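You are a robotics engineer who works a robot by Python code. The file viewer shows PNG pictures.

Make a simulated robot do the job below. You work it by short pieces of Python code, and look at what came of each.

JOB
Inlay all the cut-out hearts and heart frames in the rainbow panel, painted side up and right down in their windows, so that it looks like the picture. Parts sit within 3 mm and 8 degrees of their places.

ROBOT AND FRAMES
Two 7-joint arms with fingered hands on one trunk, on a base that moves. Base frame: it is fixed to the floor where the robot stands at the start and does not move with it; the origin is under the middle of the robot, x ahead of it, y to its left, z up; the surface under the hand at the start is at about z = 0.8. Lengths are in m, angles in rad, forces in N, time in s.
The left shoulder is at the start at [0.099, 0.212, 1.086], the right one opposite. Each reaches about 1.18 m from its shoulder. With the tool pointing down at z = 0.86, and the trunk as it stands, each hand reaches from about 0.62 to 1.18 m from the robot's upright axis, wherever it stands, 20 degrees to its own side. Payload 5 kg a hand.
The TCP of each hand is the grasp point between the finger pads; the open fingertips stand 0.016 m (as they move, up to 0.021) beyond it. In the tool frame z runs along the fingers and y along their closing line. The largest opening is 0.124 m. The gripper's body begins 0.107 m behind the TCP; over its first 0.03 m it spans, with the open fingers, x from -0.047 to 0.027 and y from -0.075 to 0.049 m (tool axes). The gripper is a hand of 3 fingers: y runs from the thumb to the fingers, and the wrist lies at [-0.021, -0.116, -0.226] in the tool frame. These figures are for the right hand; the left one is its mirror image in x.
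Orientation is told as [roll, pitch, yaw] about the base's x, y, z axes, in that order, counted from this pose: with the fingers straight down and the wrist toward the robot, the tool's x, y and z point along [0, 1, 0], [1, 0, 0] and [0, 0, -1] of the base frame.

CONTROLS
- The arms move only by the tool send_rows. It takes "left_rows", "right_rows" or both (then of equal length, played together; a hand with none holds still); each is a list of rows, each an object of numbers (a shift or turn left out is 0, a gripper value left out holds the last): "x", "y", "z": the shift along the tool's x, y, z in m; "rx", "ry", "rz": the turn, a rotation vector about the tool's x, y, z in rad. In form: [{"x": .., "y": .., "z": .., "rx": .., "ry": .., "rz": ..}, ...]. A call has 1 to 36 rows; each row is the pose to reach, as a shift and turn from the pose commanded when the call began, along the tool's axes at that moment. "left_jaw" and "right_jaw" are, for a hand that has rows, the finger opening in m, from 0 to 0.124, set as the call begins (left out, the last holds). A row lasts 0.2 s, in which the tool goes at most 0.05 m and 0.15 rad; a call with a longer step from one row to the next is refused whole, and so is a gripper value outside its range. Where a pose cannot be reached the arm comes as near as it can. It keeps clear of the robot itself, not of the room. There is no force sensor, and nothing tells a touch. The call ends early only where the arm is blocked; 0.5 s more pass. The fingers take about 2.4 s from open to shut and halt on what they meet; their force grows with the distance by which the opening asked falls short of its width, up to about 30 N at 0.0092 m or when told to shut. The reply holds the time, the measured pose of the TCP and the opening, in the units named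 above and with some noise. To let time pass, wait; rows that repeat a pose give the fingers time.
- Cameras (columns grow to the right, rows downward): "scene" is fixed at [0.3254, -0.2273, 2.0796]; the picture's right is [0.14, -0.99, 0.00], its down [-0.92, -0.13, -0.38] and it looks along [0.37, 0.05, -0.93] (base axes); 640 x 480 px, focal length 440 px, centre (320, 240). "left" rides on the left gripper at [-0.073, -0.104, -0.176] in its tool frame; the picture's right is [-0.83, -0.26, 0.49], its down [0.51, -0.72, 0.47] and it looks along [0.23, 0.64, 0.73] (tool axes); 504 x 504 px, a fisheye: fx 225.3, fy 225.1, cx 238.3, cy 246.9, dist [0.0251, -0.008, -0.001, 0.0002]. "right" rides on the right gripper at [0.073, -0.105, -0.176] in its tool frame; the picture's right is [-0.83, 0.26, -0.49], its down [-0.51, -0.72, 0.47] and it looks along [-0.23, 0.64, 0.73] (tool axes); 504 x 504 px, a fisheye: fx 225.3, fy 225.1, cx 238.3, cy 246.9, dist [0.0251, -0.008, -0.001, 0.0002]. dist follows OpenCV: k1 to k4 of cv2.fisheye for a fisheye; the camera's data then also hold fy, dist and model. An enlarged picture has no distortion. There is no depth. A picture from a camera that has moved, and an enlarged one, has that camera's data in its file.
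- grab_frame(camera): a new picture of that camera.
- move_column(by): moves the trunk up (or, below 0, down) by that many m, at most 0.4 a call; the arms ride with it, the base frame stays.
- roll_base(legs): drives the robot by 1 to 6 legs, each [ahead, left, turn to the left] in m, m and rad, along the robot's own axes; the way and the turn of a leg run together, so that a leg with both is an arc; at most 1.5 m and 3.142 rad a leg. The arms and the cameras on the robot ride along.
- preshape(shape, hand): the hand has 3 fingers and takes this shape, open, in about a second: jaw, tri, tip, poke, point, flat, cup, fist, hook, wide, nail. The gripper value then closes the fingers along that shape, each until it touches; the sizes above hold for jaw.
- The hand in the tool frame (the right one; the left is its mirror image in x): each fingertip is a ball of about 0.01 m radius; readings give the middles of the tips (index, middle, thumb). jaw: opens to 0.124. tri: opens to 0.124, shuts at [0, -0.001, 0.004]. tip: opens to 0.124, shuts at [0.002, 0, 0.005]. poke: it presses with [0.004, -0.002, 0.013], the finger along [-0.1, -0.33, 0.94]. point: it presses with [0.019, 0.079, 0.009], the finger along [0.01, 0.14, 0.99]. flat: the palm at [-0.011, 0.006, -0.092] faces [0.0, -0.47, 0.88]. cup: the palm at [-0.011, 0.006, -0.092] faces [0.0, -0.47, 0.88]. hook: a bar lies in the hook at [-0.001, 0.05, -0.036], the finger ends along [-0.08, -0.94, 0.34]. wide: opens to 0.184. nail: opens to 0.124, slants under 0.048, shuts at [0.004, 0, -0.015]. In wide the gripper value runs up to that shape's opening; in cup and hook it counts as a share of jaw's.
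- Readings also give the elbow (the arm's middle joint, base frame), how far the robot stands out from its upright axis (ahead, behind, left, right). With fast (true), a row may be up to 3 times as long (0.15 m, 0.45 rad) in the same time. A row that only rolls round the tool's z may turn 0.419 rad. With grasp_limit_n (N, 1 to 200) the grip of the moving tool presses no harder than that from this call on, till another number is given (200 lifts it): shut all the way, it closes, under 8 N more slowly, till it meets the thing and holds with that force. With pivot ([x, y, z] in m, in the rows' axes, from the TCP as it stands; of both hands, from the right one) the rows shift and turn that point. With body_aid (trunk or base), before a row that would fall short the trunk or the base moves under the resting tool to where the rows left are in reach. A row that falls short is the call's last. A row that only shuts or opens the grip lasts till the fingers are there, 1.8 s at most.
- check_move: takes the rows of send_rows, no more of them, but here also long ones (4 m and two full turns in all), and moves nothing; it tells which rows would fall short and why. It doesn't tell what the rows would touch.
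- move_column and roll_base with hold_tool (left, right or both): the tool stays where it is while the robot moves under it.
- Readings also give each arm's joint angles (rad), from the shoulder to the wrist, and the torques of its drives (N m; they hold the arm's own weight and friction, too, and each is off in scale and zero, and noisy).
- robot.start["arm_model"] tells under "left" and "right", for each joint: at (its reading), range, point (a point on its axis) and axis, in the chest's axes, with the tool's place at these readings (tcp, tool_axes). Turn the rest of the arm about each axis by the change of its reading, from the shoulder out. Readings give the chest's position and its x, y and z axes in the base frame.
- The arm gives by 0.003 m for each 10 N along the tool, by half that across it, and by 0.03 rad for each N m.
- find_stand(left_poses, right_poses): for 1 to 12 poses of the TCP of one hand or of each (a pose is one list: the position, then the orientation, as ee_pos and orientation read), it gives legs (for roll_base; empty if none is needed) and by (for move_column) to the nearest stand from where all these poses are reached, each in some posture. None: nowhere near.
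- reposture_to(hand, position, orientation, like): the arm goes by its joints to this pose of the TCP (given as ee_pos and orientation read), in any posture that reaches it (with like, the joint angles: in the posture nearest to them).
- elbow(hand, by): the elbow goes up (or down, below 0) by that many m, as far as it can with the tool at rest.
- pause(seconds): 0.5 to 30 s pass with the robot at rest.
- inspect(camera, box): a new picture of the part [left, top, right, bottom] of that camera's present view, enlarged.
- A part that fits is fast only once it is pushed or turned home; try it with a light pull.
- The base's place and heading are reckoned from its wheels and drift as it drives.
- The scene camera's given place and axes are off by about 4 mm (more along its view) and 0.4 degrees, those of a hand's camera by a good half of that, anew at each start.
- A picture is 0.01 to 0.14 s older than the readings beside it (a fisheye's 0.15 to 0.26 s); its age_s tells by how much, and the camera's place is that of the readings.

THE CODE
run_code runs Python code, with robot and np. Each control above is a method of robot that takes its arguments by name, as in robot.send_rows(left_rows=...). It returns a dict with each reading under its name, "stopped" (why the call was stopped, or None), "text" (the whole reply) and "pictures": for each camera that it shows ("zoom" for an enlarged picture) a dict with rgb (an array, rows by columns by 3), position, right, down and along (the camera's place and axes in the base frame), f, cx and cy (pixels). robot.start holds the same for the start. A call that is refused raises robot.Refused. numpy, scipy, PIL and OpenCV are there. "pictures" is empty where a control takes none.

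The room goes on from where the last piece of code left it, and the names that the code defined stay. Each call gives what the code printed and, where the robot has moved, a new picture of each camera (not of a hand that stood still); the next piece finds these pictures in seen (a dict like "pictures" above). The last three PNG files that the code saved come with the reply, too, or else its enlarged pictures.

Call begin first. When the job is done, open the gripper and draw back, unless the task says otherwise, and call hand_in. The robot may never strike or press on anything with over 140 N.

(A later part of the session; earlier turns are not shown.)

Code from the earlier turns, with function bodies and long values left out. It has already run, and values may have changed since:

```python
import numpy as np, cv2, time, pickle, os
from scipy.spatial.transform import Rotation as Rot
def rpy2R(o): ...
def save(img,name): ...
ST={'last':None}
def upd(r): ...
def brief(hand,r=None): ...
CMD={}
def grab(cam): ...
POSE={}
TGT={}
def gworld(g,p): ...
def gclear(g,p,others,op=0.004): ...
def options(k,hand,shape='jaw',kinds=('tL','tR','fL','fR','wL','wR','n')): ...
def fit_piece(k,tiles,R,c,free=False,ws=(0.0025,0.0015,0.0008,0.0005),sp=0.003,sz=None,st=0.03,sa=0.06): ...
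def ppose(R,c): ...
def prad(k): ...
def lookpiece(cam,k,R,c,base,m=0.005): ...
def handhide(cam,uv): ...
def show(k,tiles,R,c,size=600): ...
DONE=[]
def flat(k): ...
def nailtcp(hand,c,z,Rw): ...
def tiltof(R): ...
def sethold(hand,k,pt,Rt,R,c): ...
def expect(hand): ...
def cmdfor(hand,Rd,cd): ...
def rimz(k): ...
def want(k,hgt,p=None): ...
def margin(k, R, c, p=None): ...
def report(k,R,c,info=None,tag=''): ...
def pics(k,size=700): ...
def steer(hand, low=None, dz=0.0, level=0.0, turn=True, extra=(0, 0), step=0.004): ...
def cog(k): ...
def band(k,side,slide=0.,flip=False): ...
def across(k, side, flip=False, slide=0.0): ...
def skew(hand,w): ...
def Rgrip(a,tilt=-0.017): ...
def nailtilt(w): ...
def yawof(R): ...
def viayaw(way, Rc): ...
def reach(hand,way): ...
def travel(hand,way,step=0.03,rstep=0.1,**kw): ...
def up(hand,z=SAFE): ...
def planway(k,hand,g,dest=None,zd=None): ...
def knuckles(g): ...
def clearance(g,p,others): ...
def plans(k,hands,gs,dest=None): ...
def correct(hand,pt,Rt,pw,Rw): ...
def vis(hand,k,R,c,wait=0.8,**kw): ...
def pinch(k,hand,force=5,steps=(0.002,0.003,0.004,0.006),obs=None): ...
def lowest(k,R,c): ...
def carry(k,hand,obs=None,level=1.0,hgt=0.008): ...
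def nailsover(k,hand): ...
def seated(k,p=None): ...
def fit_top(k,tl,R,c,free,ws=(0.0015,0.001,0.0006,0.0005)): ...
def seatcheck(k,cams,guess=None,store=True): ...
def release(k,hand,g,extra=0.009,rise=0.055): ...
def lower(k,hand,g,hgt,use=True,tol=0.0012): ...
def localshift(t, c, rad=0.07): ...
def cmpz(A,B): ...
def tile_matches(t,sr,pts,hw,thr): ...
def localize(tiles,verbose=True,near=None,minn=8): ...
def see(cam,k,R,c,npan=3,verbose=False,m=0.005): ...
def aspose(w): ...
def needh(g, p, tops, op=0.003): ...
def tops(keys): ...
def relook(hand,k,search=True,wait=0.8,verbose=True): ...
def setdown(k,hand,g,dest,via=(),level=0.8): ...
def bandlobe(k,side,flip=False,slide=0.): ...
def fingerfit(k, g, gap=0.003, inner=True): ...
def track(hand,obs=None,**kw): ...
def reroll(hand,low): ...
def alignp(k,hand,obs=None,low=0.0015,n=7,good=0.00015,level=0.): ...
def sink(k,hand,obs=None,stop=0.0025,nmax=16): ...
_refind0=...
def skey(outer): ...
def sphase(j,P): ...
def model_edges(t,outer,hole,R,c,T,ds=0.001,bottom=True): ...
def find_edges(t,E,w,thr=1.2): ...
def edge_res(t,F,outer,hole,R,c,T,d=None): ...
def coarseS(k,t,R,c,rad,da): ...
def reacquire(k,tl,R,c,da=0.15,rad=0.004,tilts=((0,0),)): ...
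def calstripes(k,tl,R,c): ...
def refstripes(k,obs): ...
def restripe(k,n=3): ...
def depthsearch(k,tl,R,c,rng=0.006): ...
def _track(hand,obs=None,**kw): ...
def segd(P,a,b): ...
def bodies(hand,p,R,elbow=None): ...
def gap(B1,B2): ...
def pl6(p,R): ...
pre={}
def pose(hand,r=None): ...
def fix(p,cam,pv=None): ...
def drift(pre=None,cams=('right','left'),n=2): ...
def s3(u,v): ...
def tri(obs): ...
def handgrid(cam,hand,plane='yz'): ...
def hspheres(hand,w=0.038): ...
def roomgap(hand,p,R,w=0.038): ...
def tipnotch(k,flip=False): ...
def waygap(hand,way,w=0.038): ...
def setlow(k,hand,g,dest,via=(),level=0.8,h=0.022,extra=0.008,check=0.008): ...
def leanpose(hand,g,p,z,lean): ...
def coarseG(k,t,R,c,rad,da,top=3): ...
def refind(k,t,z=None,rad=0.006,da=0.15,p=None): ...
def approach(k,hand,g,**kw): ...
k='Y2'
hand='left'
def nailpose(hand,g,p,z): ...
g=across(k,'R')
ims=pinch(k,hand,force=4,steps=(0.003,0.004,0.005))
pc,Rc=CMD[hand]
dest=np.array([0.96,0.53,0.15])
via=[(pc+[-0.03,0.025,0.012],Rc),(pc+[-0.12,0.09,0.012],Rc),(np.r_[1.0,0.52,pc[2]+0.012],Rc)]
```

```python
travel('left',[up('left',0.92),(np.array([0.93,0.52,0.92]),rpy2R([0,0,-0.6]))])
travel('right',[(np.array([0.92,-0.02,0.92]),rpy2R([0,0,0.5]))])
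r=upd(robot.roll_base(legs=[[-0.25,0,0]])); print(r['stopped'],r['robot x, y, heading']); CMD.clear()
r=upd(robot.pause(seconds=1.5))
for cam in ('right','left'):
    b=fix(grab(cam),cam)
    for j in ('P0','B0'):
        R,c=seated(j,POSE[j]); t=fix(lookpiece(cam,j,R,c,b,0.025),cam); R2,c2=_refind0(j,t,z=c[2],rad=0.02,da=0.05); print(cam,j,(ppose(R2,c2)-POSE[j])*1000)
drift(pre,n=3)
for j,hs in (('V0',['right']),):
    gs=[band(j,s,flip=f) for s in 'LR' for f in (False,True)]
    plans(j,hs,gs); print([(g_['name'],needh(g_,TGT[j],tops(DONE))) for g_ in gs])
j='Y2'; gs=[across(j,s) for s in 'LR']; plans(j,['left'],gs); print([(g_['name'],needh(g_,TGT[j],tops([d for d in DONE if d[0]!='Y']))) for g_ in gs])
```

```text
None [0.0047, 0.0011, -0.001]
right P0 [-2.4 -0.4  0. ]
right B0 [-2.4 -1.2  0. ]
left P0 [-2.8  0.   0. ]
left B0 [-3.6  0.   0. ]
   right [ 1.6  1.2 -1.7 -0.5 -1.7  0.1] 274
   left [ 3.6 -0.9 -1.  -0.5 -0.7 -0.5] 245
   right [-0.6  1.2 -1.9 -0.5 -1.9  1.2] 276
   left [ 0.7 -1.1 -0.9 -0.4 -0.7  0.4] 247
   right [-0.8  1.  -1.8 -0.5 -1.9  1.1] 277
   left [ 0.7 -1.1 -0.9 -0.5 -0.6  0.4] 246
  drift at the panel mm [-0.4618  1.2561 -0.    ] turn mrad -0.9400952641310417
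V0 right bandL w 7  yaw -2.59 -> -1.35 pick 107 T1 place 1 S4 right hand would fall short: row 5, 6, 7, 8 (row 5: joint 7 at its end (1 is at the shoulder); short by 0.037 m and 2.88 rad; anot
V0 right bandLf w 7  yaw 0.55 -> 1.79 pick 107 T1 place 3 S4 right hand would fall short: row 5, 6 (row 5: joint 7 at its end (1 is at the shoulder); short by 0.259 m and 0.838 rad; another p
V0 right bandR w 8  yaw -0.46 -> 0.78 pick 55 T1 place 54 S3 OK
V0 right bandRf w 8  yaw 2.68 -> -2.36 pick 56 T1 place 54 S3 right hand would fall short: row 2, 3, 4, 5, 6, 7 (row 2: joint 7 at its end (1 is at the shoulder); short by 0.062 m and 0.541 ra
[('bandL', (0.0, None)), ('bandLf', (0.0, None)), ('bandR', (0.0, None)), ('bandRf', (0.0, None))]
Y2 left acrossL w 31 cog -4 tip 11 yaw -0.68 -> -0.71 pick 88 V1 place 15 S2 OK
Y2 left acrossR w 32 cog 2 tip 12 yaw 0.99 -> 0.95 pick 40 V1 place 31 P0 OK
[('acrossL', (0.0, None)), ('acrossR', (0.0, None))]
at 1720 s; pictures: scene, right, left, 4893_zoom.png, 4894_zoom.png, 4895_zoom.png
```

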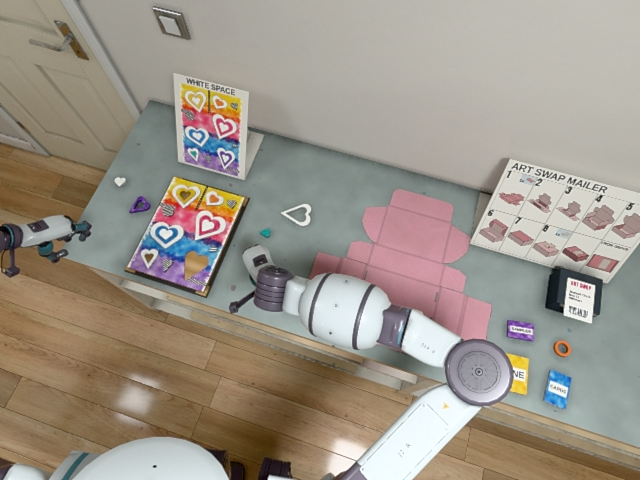

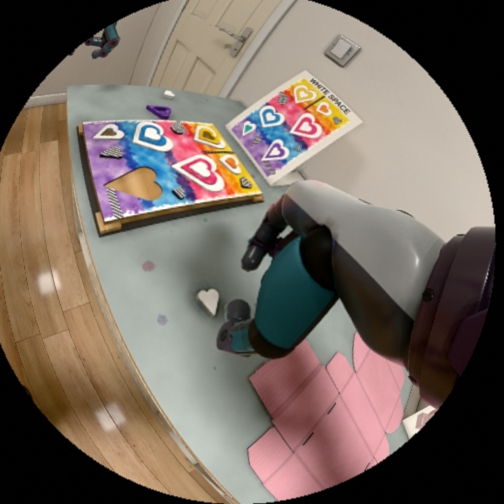

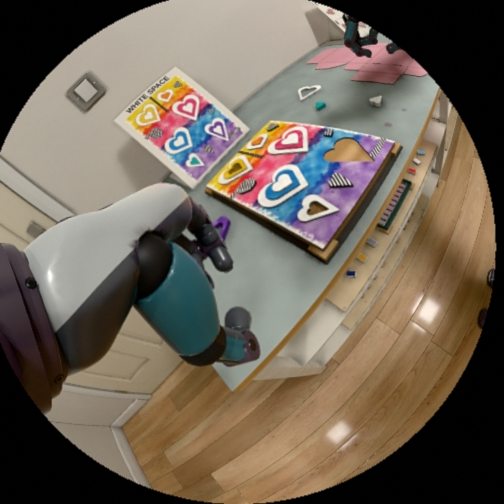

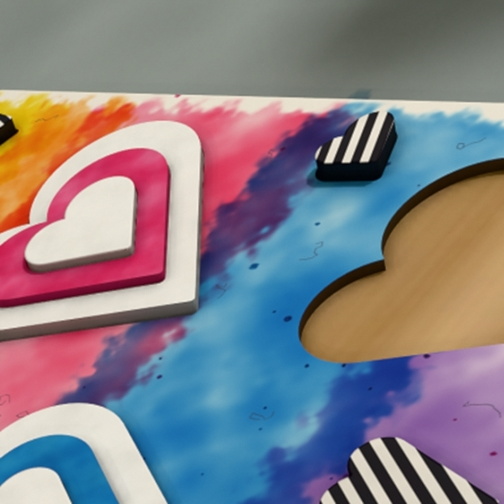

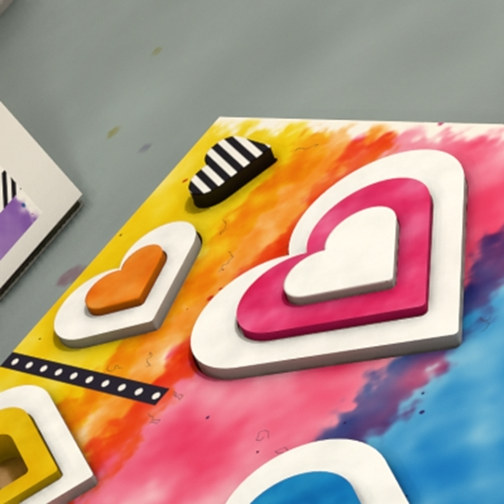

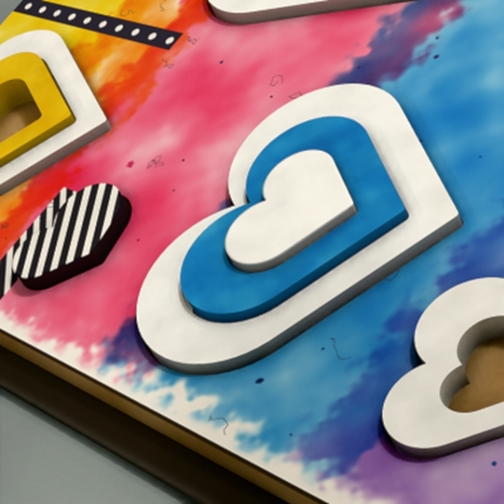

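```python
travel('right',[(np.array([0.90,-0.04,0.92]),rpy2R([0,0,0.55]))]); upd(robot.pause(seconds=1.0))
print(TGT['Y2']); seatcheck('Y1',['right','left','scene'],guess=seated('Y1',POSE['Y1'])); print(TGT['Y2'])
k='Y2';hand='left';g=across(k,'L'); ST['goodinl']={}; ST['locked']=None
info=approach(k,hand,g,extra=0.006)
lower(k,hand,g,0.009,tol=0.0009)
a0=pics(k,600)
ims=pinch(k,hand,force=4,steps=(0.003,0.004,0.006))
save(np.hstack(a0+ims),'a.png')
```

```text
[0.9338 0.2961 0.0906]
  seat Y1 err mm -0.18 0.25 turn 11.3 tilt 4 2 margin -0.01 bottom -8.05..-7.79 inl 0.96 med 0.28
  over the floor -0.15..0.12 mm ['right', 'left', 'scene']
[0.9338 0.2961 0.091 ]
  seen Y2 [0.9588 0.5276 0.1249] moved [-0.0073 -1.2769 -3.44  ] inl 0.51 med 0.35 loc (97, array([ 1.7, -1. ,  0.5]))
  at 20.9 nails off [ 0.0122 -0.0593  0.3805] part moved [ 0.0851 -0.1285  0.4947] inl 0.55 grip 0.0378
  at 9.0 nails off [ 1.166   0.8213 -0.1456] part moved [ 0.057  -0.04    5.6026] inl 0.54 grip 0.0378
  seen Y2 [0.9582 0.5279 0.1142] moved [ -0.61     0.2956 -10.7125] inl 0.46 med 0.62 loc (73, array([ 0.5, -1.4, -0.7]))
  grip 0.0233 [[-0.0048, 0.0205, -0.0143], [0.0132, -0.0043, -0.0664], [-0.0034, -0.0244, -0.0157]]
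  lift: nails 11.6 bottom -0.3..0.8 tilt(tool x,y) [-0.03   0.032] in hand [-2.2 -4.7 -8.1] inl 0.60 grip 0.0228
  lift: nails 15.2 bottom 3.4..4.8 tilt(tool x,y) [-0.038  0.039] in hand [-2.4 -4.8 -8.3] inl 0.59 grip 0.0228
  lift: nails 20.8 bottom 8.9..10.4 tilt(tool x,y) [-0.04  0.04] in hand [-2.4 -4.7 -8.3] inl 0.59 grip 0.0228
at 1737 s; pictures: scene, right, left, a.png
```

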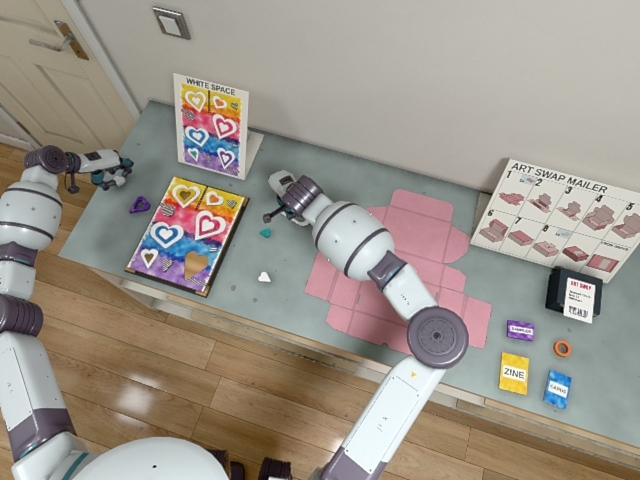

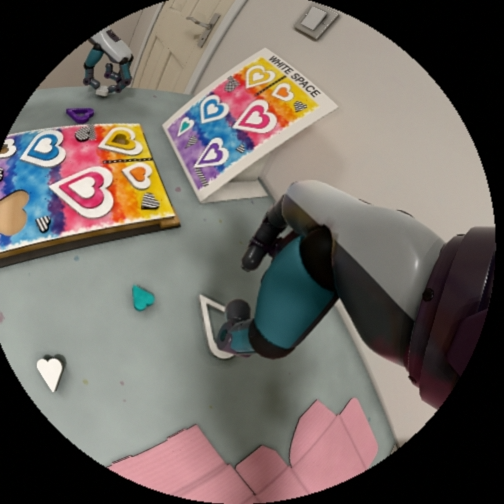

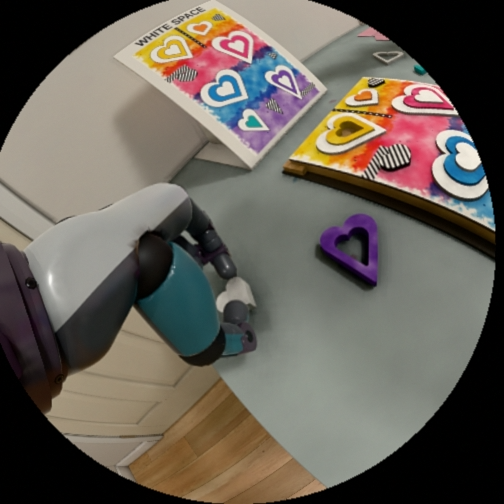

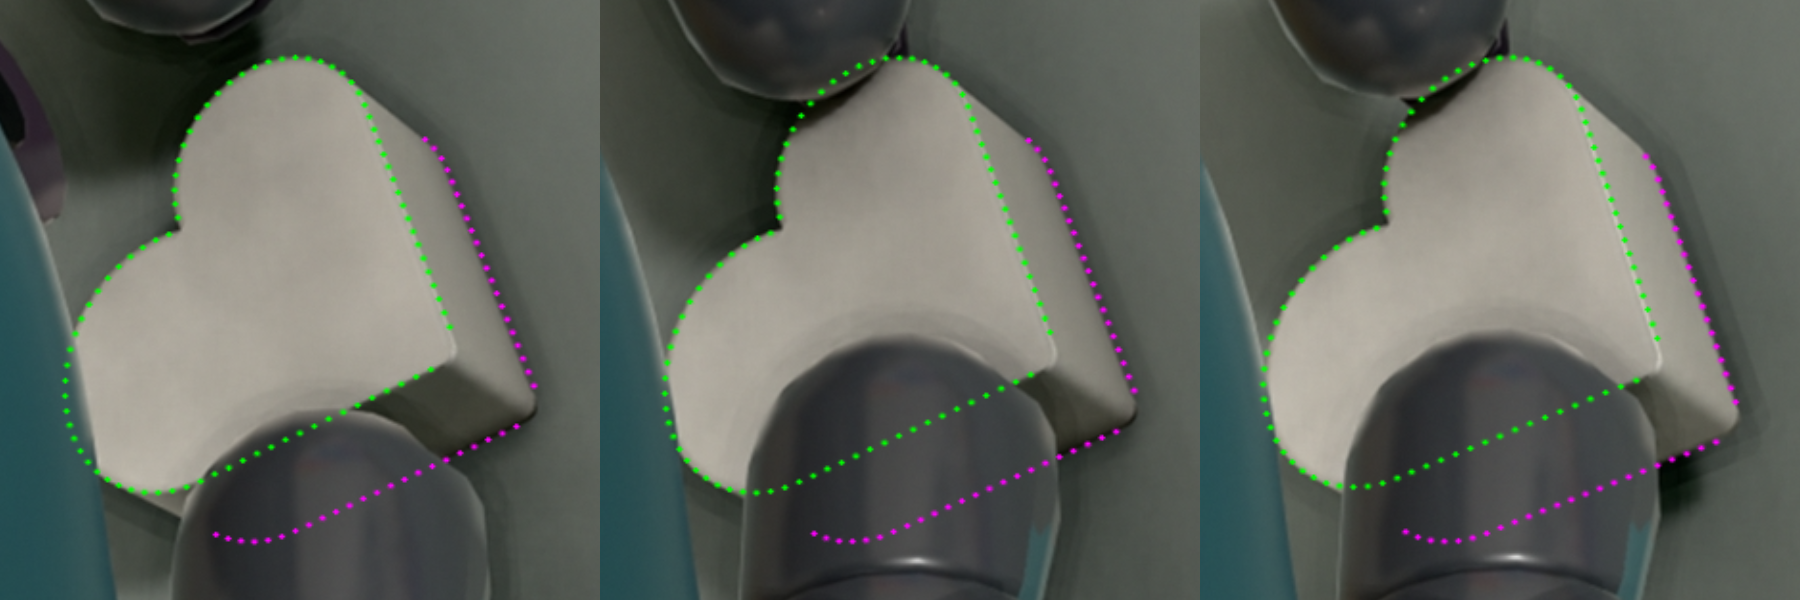

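```python
carry(k,hand,obs='right',level=0.7)
a0=pics(k,500)
ok=alignp(k,hand,'right',n=3,level=0.8,good=0.0); print(ok)
save(np.hstack(a0+pics(k,500)),'a.png')
```

```text
depth search: inl 0.51 -> 0.54, moved [-0.5157  0.016   0.8478]
  over Y2 err mm -1.02 0.20 turn -10.4 tilt -9 -17 margin -0.54 bottom 8.72..9.35 inl 0.54 med 0.25
  align Y2 err mm 0.02 0.21 turn 3.1 tilt 2 -4 margin 0.25 bottom 2.03..2.17 inl 0.54 med 0.32
True
at 1744 s; pictures: scene, left, a.png
```

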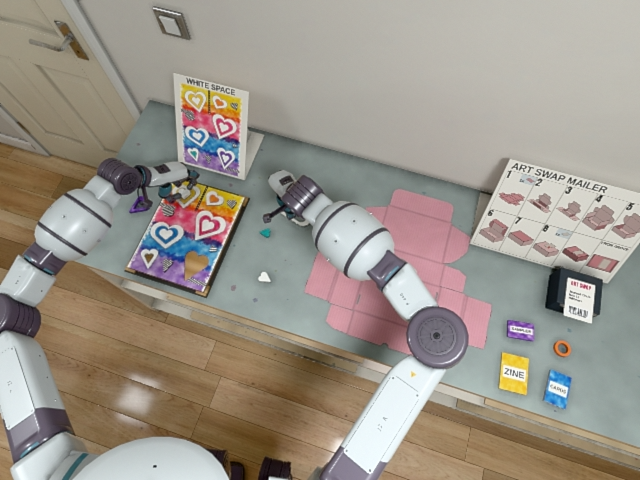

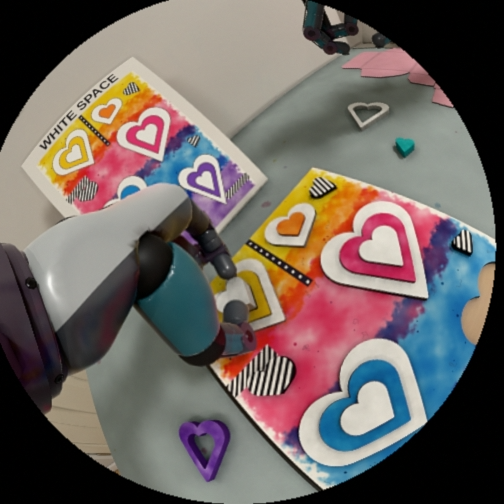

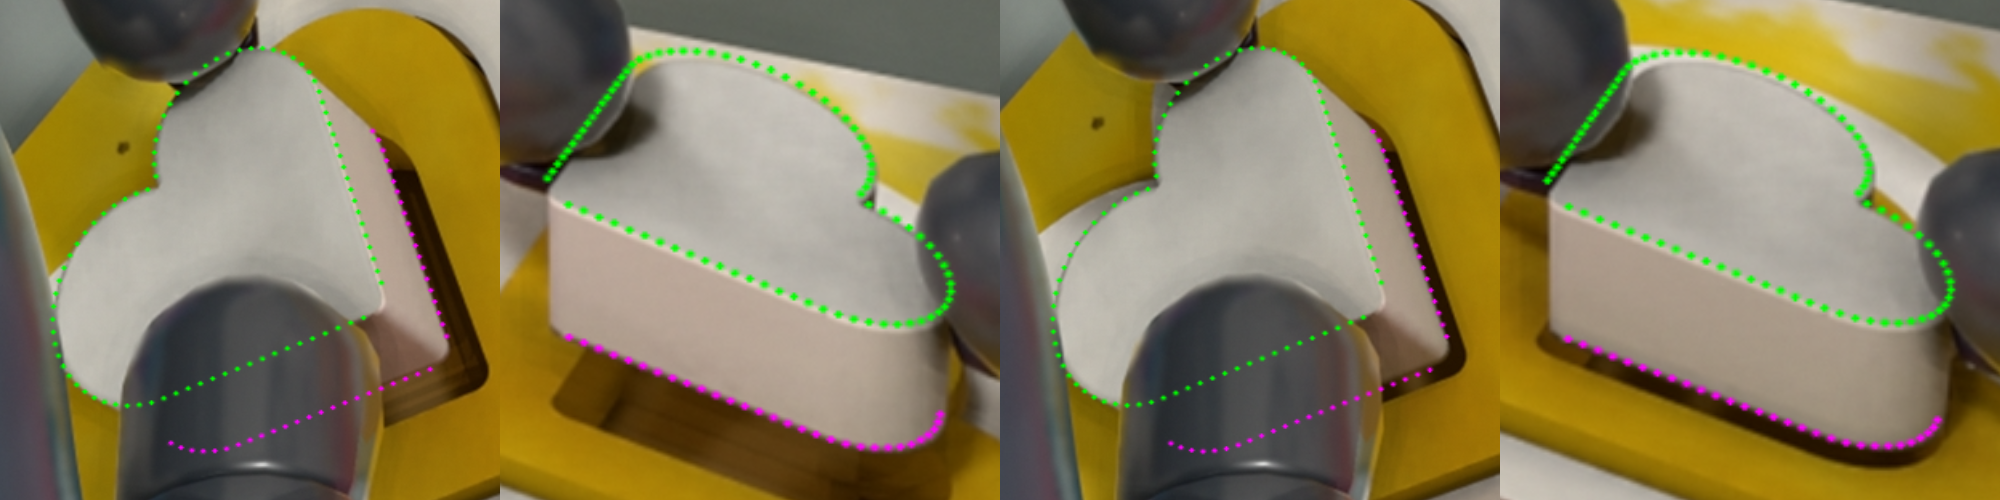

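```python
ent=sink(k,hand,'right',stop=0.003); print(ent)
save(np.hstack(pics(k,700)),'a.png')
```

```text
reacquired: inl 0.49 -> 0.62
  down  nails 10.8 push -0.0 Y2 err mm 0.84 0.13 turn -8.1 tilt -22 -5 margin -0.43 bottom -1.21..-0.45 inl 0.62 med 0.45
  down  nails 9.7 push -0.0 Y2 err mm 1.03 0.23 turn -4.8 tilt -25 -14 margin -0.61 bottom -2.35..-1.39 inl 0.53 med 0.37
  down  nails 6.2 push -0.6 Y2 err mm 0.85 0.45 turn 1.0 tilt -20 -11 margin -0.50 bottom -5.84..-5.08 inl 0.48 med 0.25
  down  nails 4.2 push -0.5 Y2 err mm 0.83 0.47 turn 1.9 tilt -19 -12 margin -0.50 bottom -7.79..-7.03 inl 0.60 med 0.28
  down  nails 4.2 push 0.4 Y2 err mm 0.88 0.53 turn 1.4 tilt -20 -12 margin -0.57 bottom -7.79..-7.00 inl 0.57 med 0.23
  down  nails 2.8 push 0.0 Y2 err mm 0.86 0.55 turn 3.0 tilt -19 -13 margin -0.58 bottom -9.23..-8.45 inl 0.47 med 0.22
True
at 1751 s; pictures: scene, left, a.png
```

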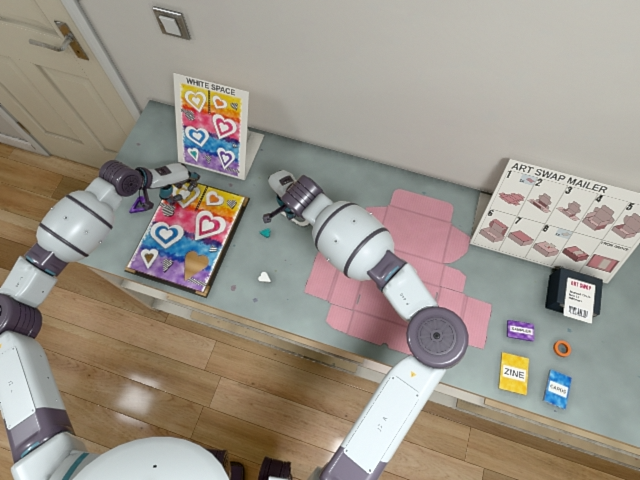

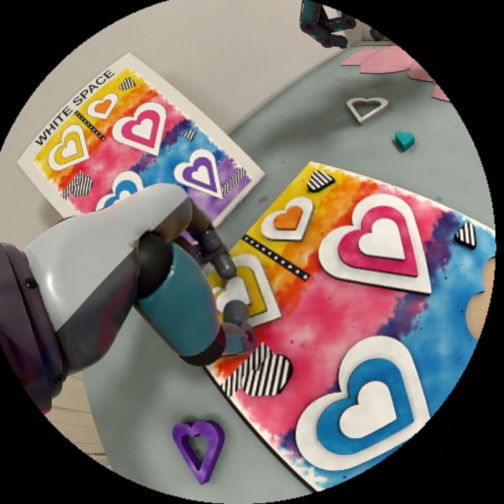

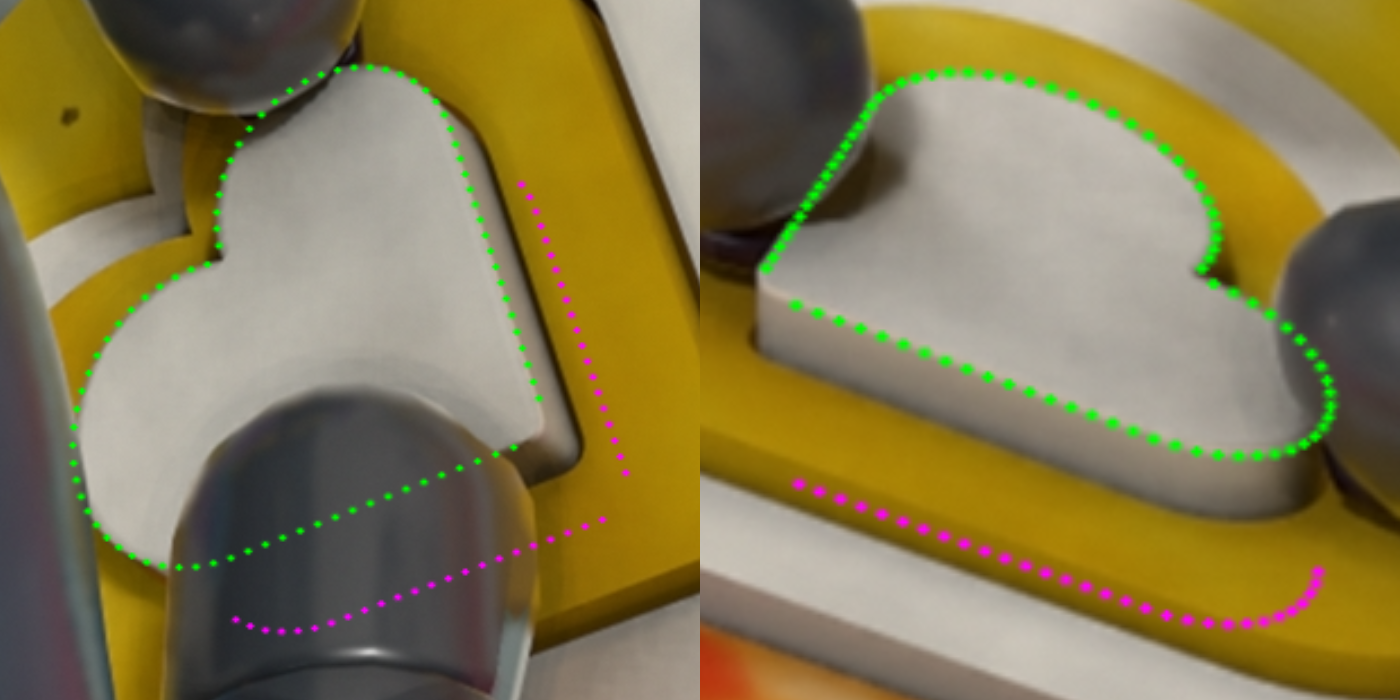

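```python
release(k,hand,g,extra=0.003)
travel('left',[up('left',0.90),(np.array([0.90,0.50,0.91]),rpy2R([0,0,-0.6]))]); upd(robot.pause(seconds=1.0))
print(seatcheck(k,['right','left','scene'])); a0=pics(k,500)
seatcheck('Y1',['right','left','scene'],guess=seated('Y1',POSE['Y1']),store=False)
save(np.hstack(a0),'a.png')
travel('right',[(np.array([0.84,-0.30,0.93]),rpy2R([0,0,0.3]))])
j='T1'; gs=[across(j,s,f) for s in 'LR' for f in (False,True)]; plans(j,['left','right'],gs); print([(g_['name'],needh(g_,TGT[j],tops([d for d in DONE if d[0]!='T']))) for g_ in gs])
```

```text
seat Y2 err mm 0.43 0.19 turn -6.7 tilt -11 -2 margin -0.04 bottom -11.02..-10.65 inl 0.99 med 0.18
  over the floor -0.14..0.25 mm ['right', 'left', 'scene']
True
  seat Y1 err mm 0.31 0.54 turn 10.6 tilt 5 -0 margin -0.33 bottom -8.12..-7.84 inl 0.78 med 0.34
  over the floor -0.22..0.07 mm ['right', 'left', 'scene']
T1 left acrossL w 26 cog 1 tip 20 yaw -2.56 -> -0.88 pick 68 V0 place 3 B0 OK
T1 left acrossLf w 26 cog 1 tip 20 yaw 0.58 -> 2.27 pick 68 V0 place 1 B0 OK
T1 left acrossR w 27 cog -2 tip 20 yaw -0.45 -> 1.24 pick 31 V0 place 4 S4 OK
T1 left acrossRf w 27 cog -2 tip 20 yaw 2.69 -> -1.90 pick 29 V0 place 5 S4 OK
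T1 right acrossL w 26 cog 1 tip 20 yaw -2.56 -> -0.88 pick 68 V0 place 3 B0 OK
T1 right acrossLf w 26 cog 1 tip 20 yaw 0.58 -> 2.27 pick 68 V0 place 1 B0 right hand would fall short: row 5, 6, 7 (row 5: joint 7 at its end (1 is at the shoulder); short by 0.072 m and 0.332 rad; anothe
T1 right acrossR w 27 cog -2 tip 20 yaw -0.45 -> 1.24 pick 31 V0 place 4 S4 OK
T1 right acrossRf w 27 cog -2 tip 20 yaw 2.69 -> -1.90 pick 29 V0 place 5 S4 right hand would fall short: row 2, 3, 4, 5, 6, 7, 9, 10 (row 2: joint 7 at its end (1 is at the shoulder); short by 0.125 m and 0
[('acrossL', (0.0, None)), ('acrossLf', (0.0, None)), ('acrossR', (0.0, None)), ('acrossRf', (0.0, None))]
at 1762 s; pictures: scene, right, left, a.png
```

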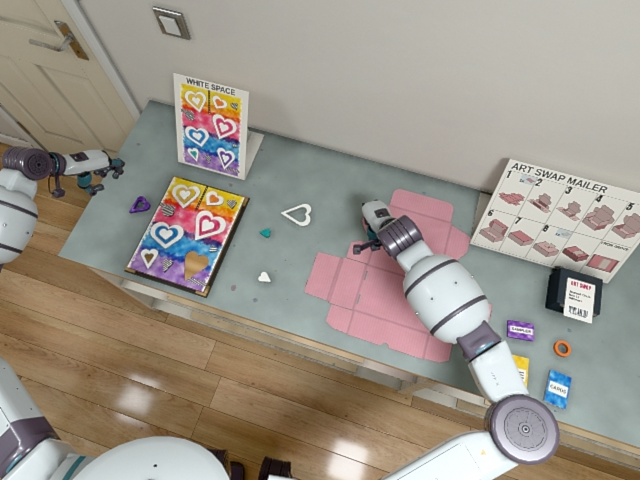

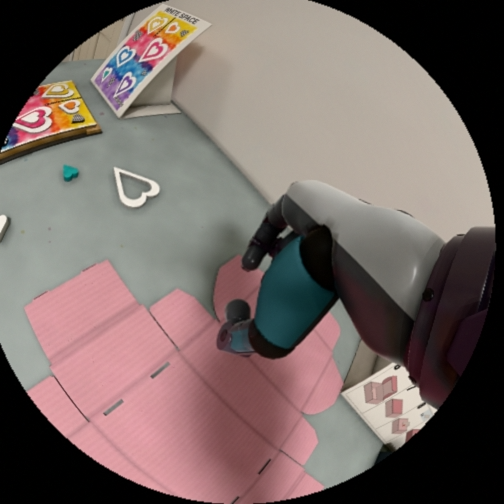

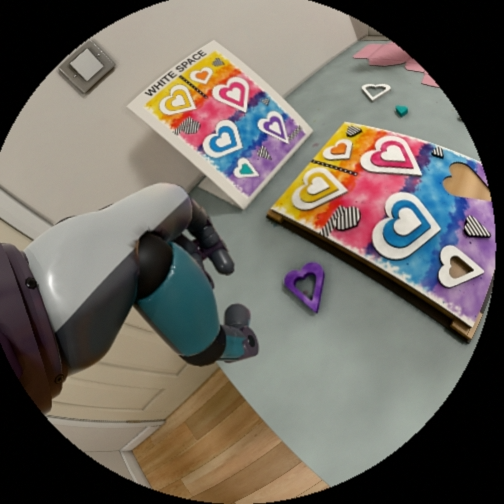

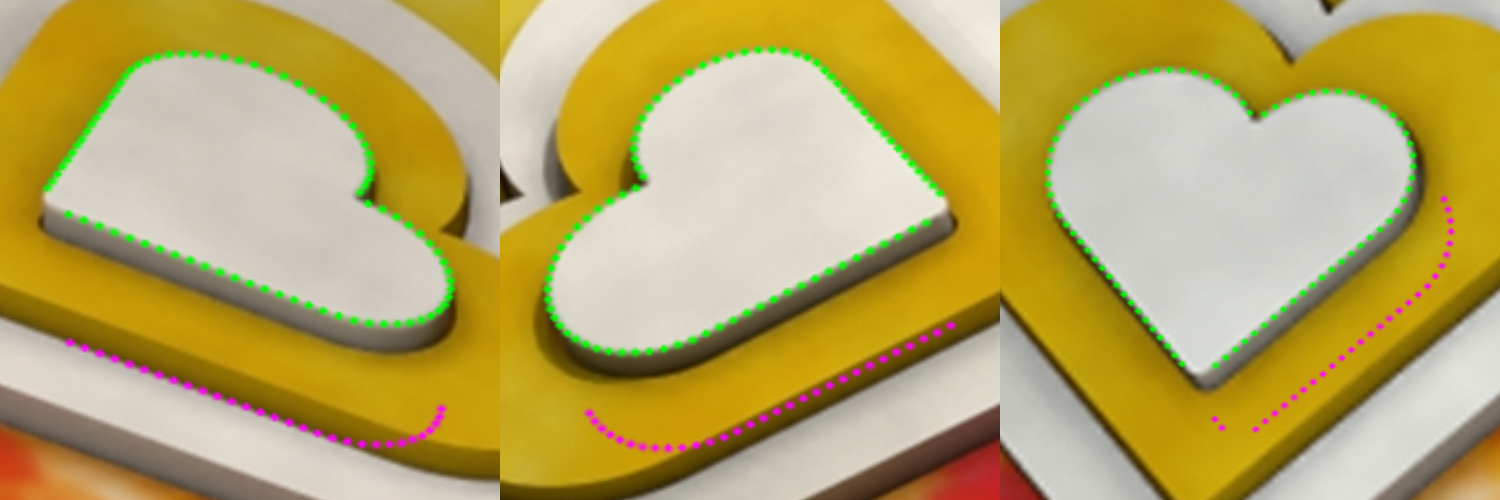

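```python
k='T1';hand='right';g=across(k,'R'); ST['goodinl']={}; ST['locked']=None
for d in (0.05,0.1,0.15):
    print(d,reach('right',planway(k,'right',g,TGT[k]+[0,0,d]))[1][:100])
travel('left',[(np.array([0.67,0.57,0.91]),rpy2R([0,0,-0.6]))]); upd(robot.pause(seconds=1.0))
print(TGT['T1']); seatcheck('T0',['left','scene'],guess=seated('T0',POSE['T0'])); print(TGT['T1'])
info=approach(k,hand,g,extra=0.006)
lower(k,hand,g,0.0065,tol=0.0009)
a0=pics(k,600)
ims=pinch(k,hand,force=4,steps=(0.003,0.004,0.006))
save(np.hstack(a0+ims),'a.png')
```

```text
0.05 every row is in reach
0.1 right hand would fall short: row 7 (row 7: joint 7 at its end (1 is at the shoulder); short by 0.043
0.15 right hand would fall short: row 6, 7 (row 6: joint 7 at its end (1 is at the shoulder); short by 0.
[0.7094 0.3511 0.2123]
  seat T0 err mm -0.38 -0.21 turn 4.6 tilt 0 1 margin 0.02 bottom -3.93..-3.89 inl 1.00 med 0.09
  over the floor 0.07..0.11 mm ['left', 'scene']
[0.7095 0.3511 0.2122]
  seen T1 [ 0.8498  0.02   -1.477 ] moved [ 0.1508 -0.0063 -0.4398] inl 0.49 med 0.15 loc (32, array([ 0.7, -1.4,  1.6]))
  at 17.9 nails off [-0.3185  2.033   1.0504] part moved [ 0.131  -0.8215 -1.1595] inl 0.58 grip 0.0344
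  at 17.9 nails off [ 0.2094  0.5108 -1.6642] part moved [ 0.0062 -0.2188  2.3577] inl 0.51 grip 0.0344
  at 6.5 nails off [-0.0162  0.5454  1.2343] part moved [ 0.0519 -0.6033  0.2686] inl 0.63 grip 0.0344
  at 6.5 nails off [-0.7865 -0.0079 -0.0455] part moved [-0.0237 -0.245   4.0494] inl 0.74 grip 0.0344
  seen T1 [ 0.8484  0.0206 -1.4105] moved [-1.4058  0.582  66.5065] inl 0.42 med 0.61 loc (30, array([-0.1, -0.5,  0.2]))
  grip 0.019 [[0.0048, 0.0173, -0.0149], [-0.0122, -0.0019, -0.0673], [0.0021, -0.022, -0.0164]]
  lift: nails 9.1 bottom -0.6..0.5 tilt(tool x,y) [-0.037  0.009] in hand [ 8.8 -4.7 -7.5] inl 0.66 grip 0.0184
  lift: nails 12.8 bottom 3.0..4.2 tilt(tool x,y) [-0.039  0.008] in hand [ 8.8 -4.6 -7.5] inl 0.67 grip 0.0184
  lift: nails 18.7 bottom 9.6..11.8 tilt(tool x,y) [-0.062  0.036] in hand [ 9.3 -4.9 -8.5] inl 0.67 grip 0.0184
at 1784 s; pictures: scene, right, left, a.png
```

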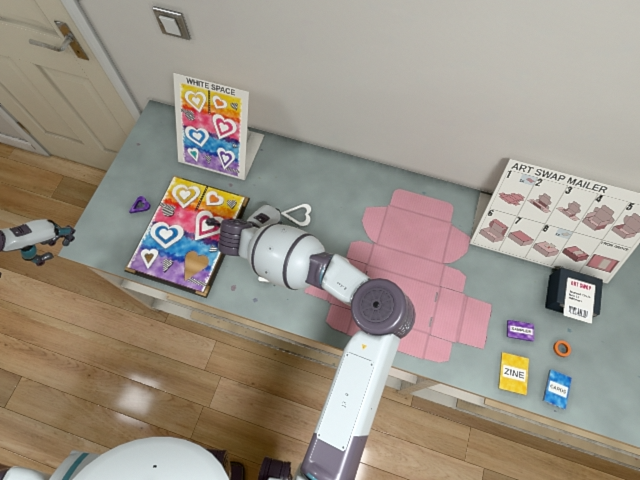

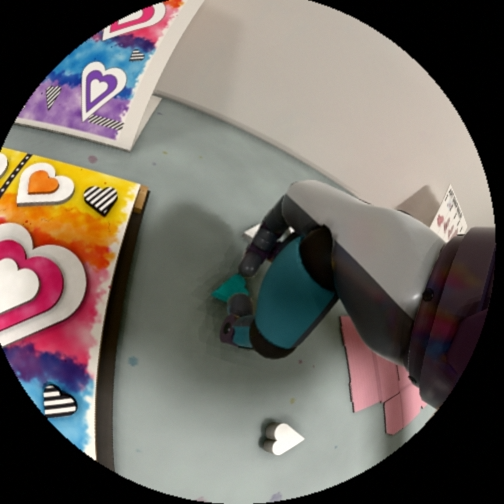

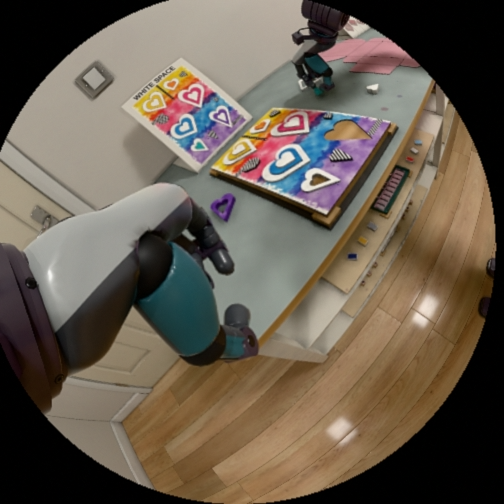

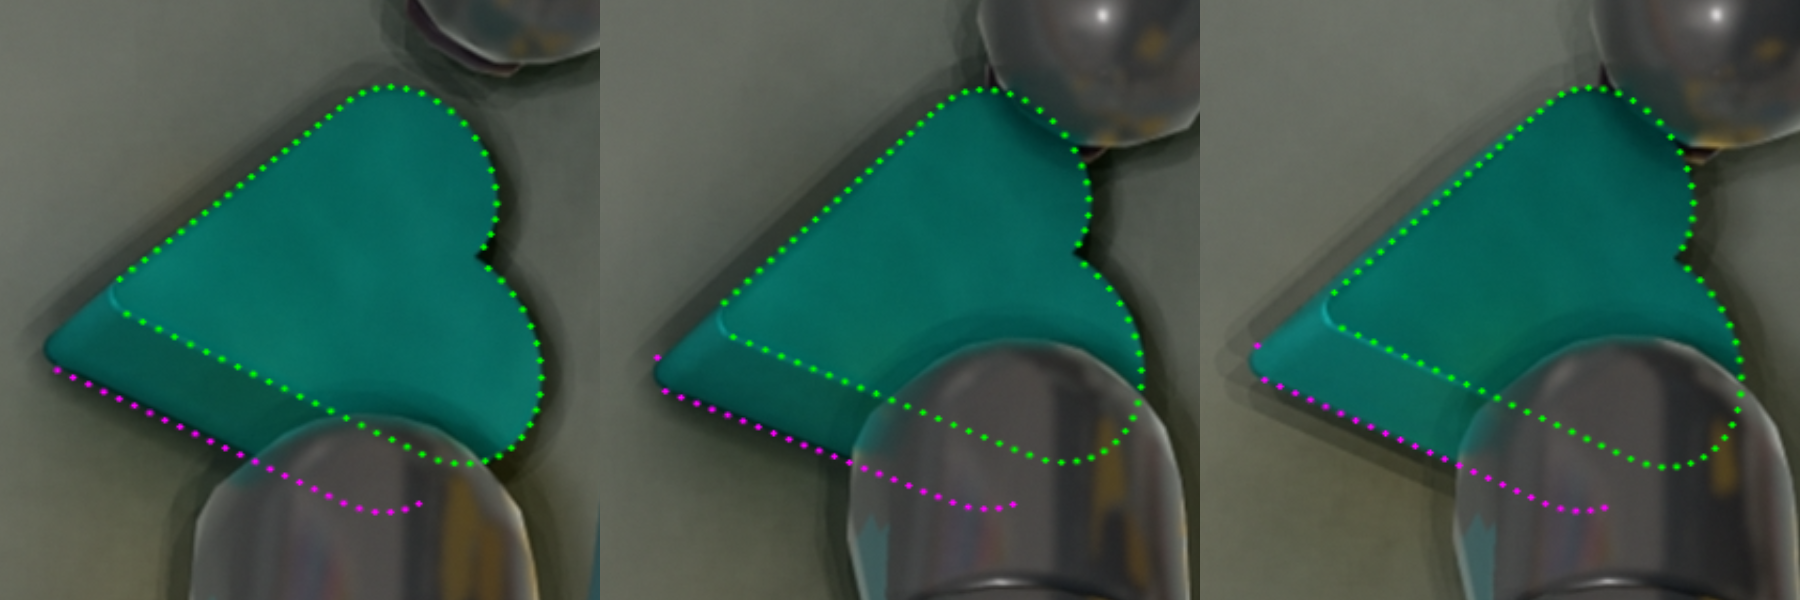

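```python
carry(k,hand,obs='left',level=0.5)
save(np.hstack(pics(k,700)),'a.png'); brief('right')
```

```text
reacquired: inl 0.60 -> 0.60
  over T1 err mm -2.11 -0.41 turn -4.1 tilt 17 10 margin -0.64 bottom 6.98..7.63 inl 0.60 med 0.57
right t 1791.7 pos [0.7195, 0.351, 0.834] ori [-0.03, -0.034, 1.128] grip 0.0184 q [2.318, 0.014, -1.822, 1.466, -1.728, 0.709, -2.693] stopped None
at 1792 s; pictures: scene, right, a.png
```

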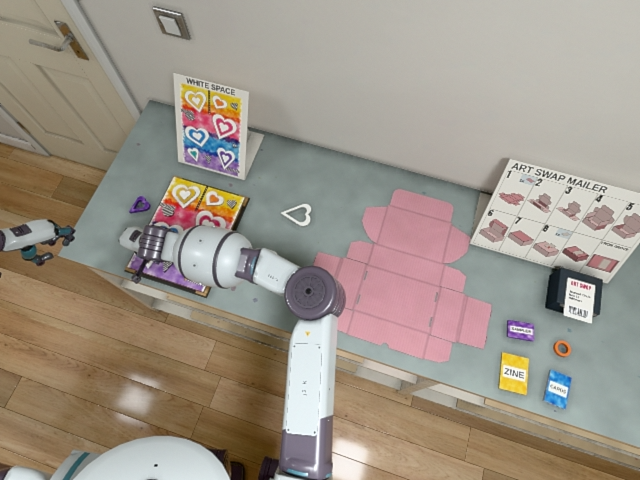

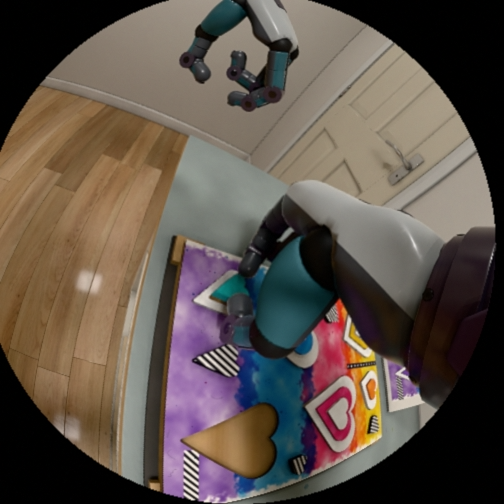

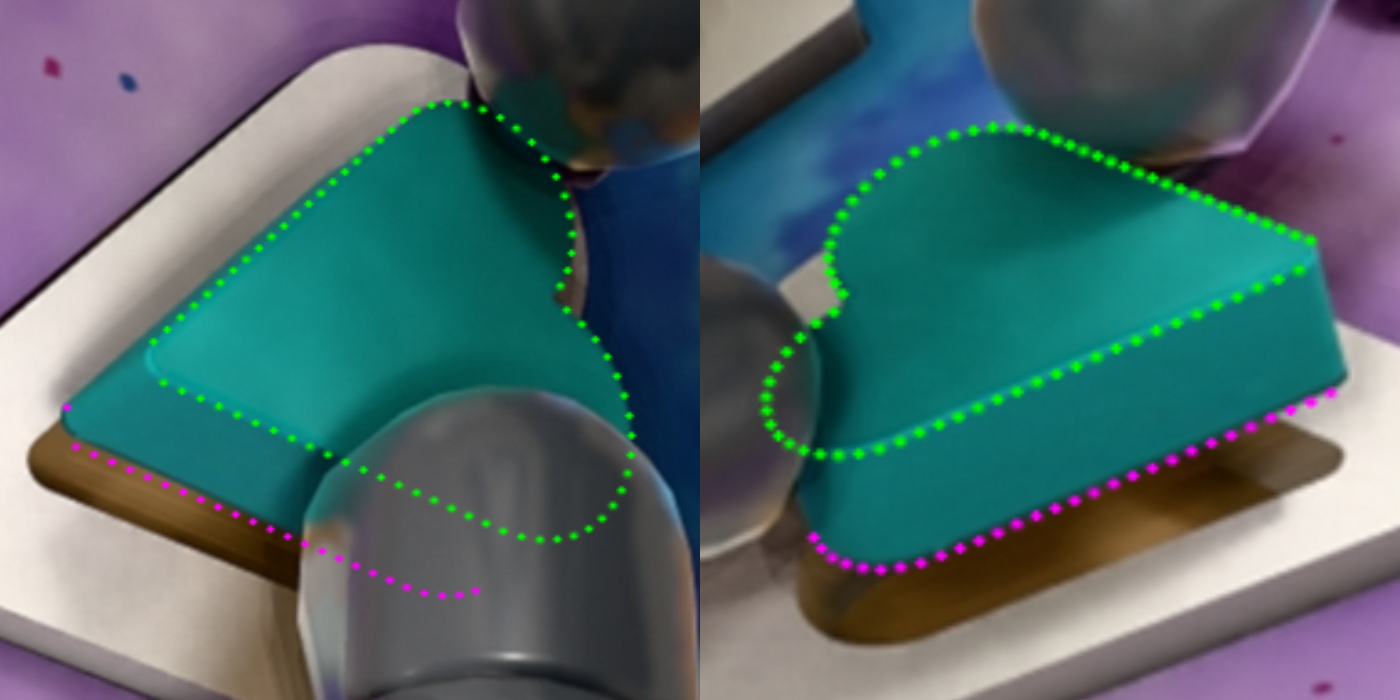

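```python
def multi(k,tl,R,c,verbose=False):
    best=None
    for tx in (-0.05,0,0.05):
        for ty in (-0.05,0,0.05):
            for dz in (-0.0007,0.0007):
                d=c-tl[0]['position']; d/=np.linalg.norm(d)
                r_=fit_piece(k,tl,Rot.from_rotvec([tx,ty,0]).as_matrix()@R,c+dz*d,free=True,st=0.08,ws=(0.001,0.0006,0.0005,0.0005)); s=r_[2]['inl']-0.3*r_[2]['med']
                if verbose: report(k,*r_)
                if best is None or s>best[0]: best=(s,r_)
    return best[1]
R,c,_=ST['fit']; r_=multi(k,ST['tl'],R,c,True); ST['fit']=r_; sethold(hand,k,*ST['pt'],*r_[:2]); report(k,*r_,'best')
save(np.hstack(pics(k,900)),'a.png')
```

```text
T1 err mm -2.11 -0.61 turn -7.0 tilt 13 23 margin -0.85 bottom 6.85..7.66 inl 0.56 med 0.42
 T1 err mm -2.11 -0.41 turn -4.1 tilt 16 11 margin -0.65 bottom 6.97..7.63 inl 0.60 med 0.56
 T1 err mm -2.11 -0.60 turn -6.8 tilt 14 23 margin -0.85 bottom 6.85..7.66 inl 0.56 med 0.42
 T1 err mm -2.11 -0.43 turn -4.3 tilt 17 12 margin -0.66 bottom 6.95..7.63 inl 0.60 med 0.56
 T1 err mm -2.29 -0.17 turn -13.2 tilt 58 5 margin -1.04 bottom 6.79..8.66 inl 0.58 med 0.42
 T1 err mm -2.25 -0.28 turn -10.1 tilt 58 20 margin -0.88 bottom 6.58..8.62 inl 0.60 med 0.43
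 T1 err mm -2.26 -0.06 turn -4.0 tilt 24 -26 margin -0.98 bottom 7.01..7.95 inl 0.65 med 0.28
 T1 err mm -2.11 -0.40 turn -4.1 tilt 17 10 margin -0.64 bottom 6.98..7.63 inl 0.61 med 0.57
 T1 err mm -2.27 -0.06 turn -3.7 tilt 24 -26 margin -0.99 bottom 7.01..7.95 inl 0.65 med 0.27
 T1 err mm -2.11 -0.40 turn -4.1 tilt 17 10 margin -0.64 bottom 6.98..7.63 inl 0.59 med 0.58
 T1 err mm -2.27 -0.05 turn -3.2 tilt 24 -27 margin -0.99 bottom 7.01..7.96 inl 0.65 med 0.27
 T1 err mm -2.12 -0.46 turn -4.5 tilt 16 14 margin -0.69 bottom 6.93..7.64 inl 0.58 med 0.55
 T1 err mm -2.26 -0.06 turn -4.0 tilt 24 -26 margin -0.99 bottom 7.01..7.94 inl 0.65 med 0.28
 T1 err mm -2.10 -0.33 turn -4.1 tilt 16 5 margin -0.68 bottom 7.04..7.60 inl 0.61 med 0.60
 T1 err mm -2.27 -0.06 turn -3.7 tilt 24 -26 margin -0.99 bottom 7.01..7.95 inl 0.65 med 0.27
 T1 err mm -1.93 -0.21 turn -6.8 tilt 13 0 margin -0.70 bottom 6.94..7.38 inl 0.44 med 0.36
 T1 err mm -2.27 -0.04 turn -3.3 tilt 24 -27 margin -0.99 bottom 7.00..7.96 inl 0.65 med 0.27
 T1 err mm -1.76 0.17 turn -2.9 tilt 17 -20 margin -0.83 bottom 6.47..7.15 inl 0.45 med 0.36
best T1 err mm -2.27 -0.04 turn -3.3 tilt 24 -27 margin -0.99 bottom 7.00..7.96 inl 0.65 med 0.27
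at 1792 s; pictures: a.png
```

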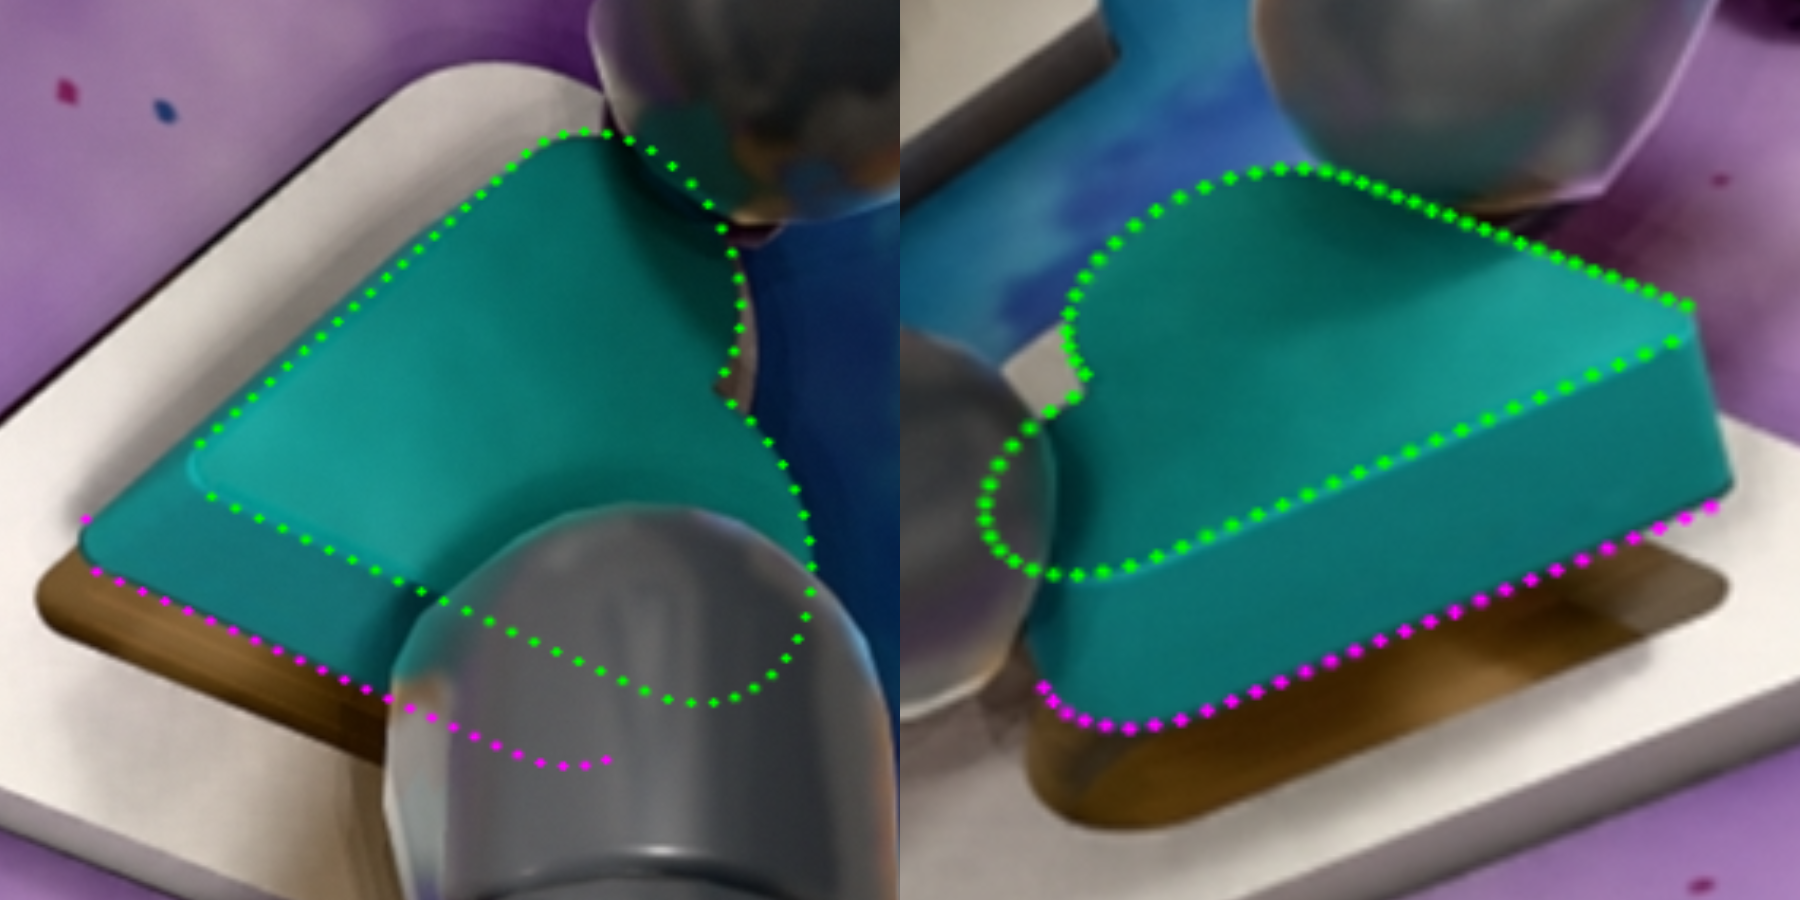

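```python
ok=alignp(k,hand,'left',n=3,level=0.7,good=0.0); print(ok)
save(np.hstack(pics(k,700)),'a.png')
```

```text
align T1 err mm -0.17 -0.53 turn -6.3 tilt 5 -4 margin -0.14 bottom 2.46..2.66 inl 0.67 med 0.26
  shift grid by [ 0.06 -0.45]
  align T1 err mm 0.46 -0.05 turn 2.5 tilt 5 -6 margin -0.00 bottom 1.59..1.79 inl 0.65 med 0.31
  shift grid by [ 0.43 -0.15]
  align T1 err mm -0.84 -0.34 turn 6.1 tilt 9 -4 margin -0.20 bottom 1.77..2.09 inl 0.69 med 0.26
False
at 1801 s; pictures: scene, right, a.png
```

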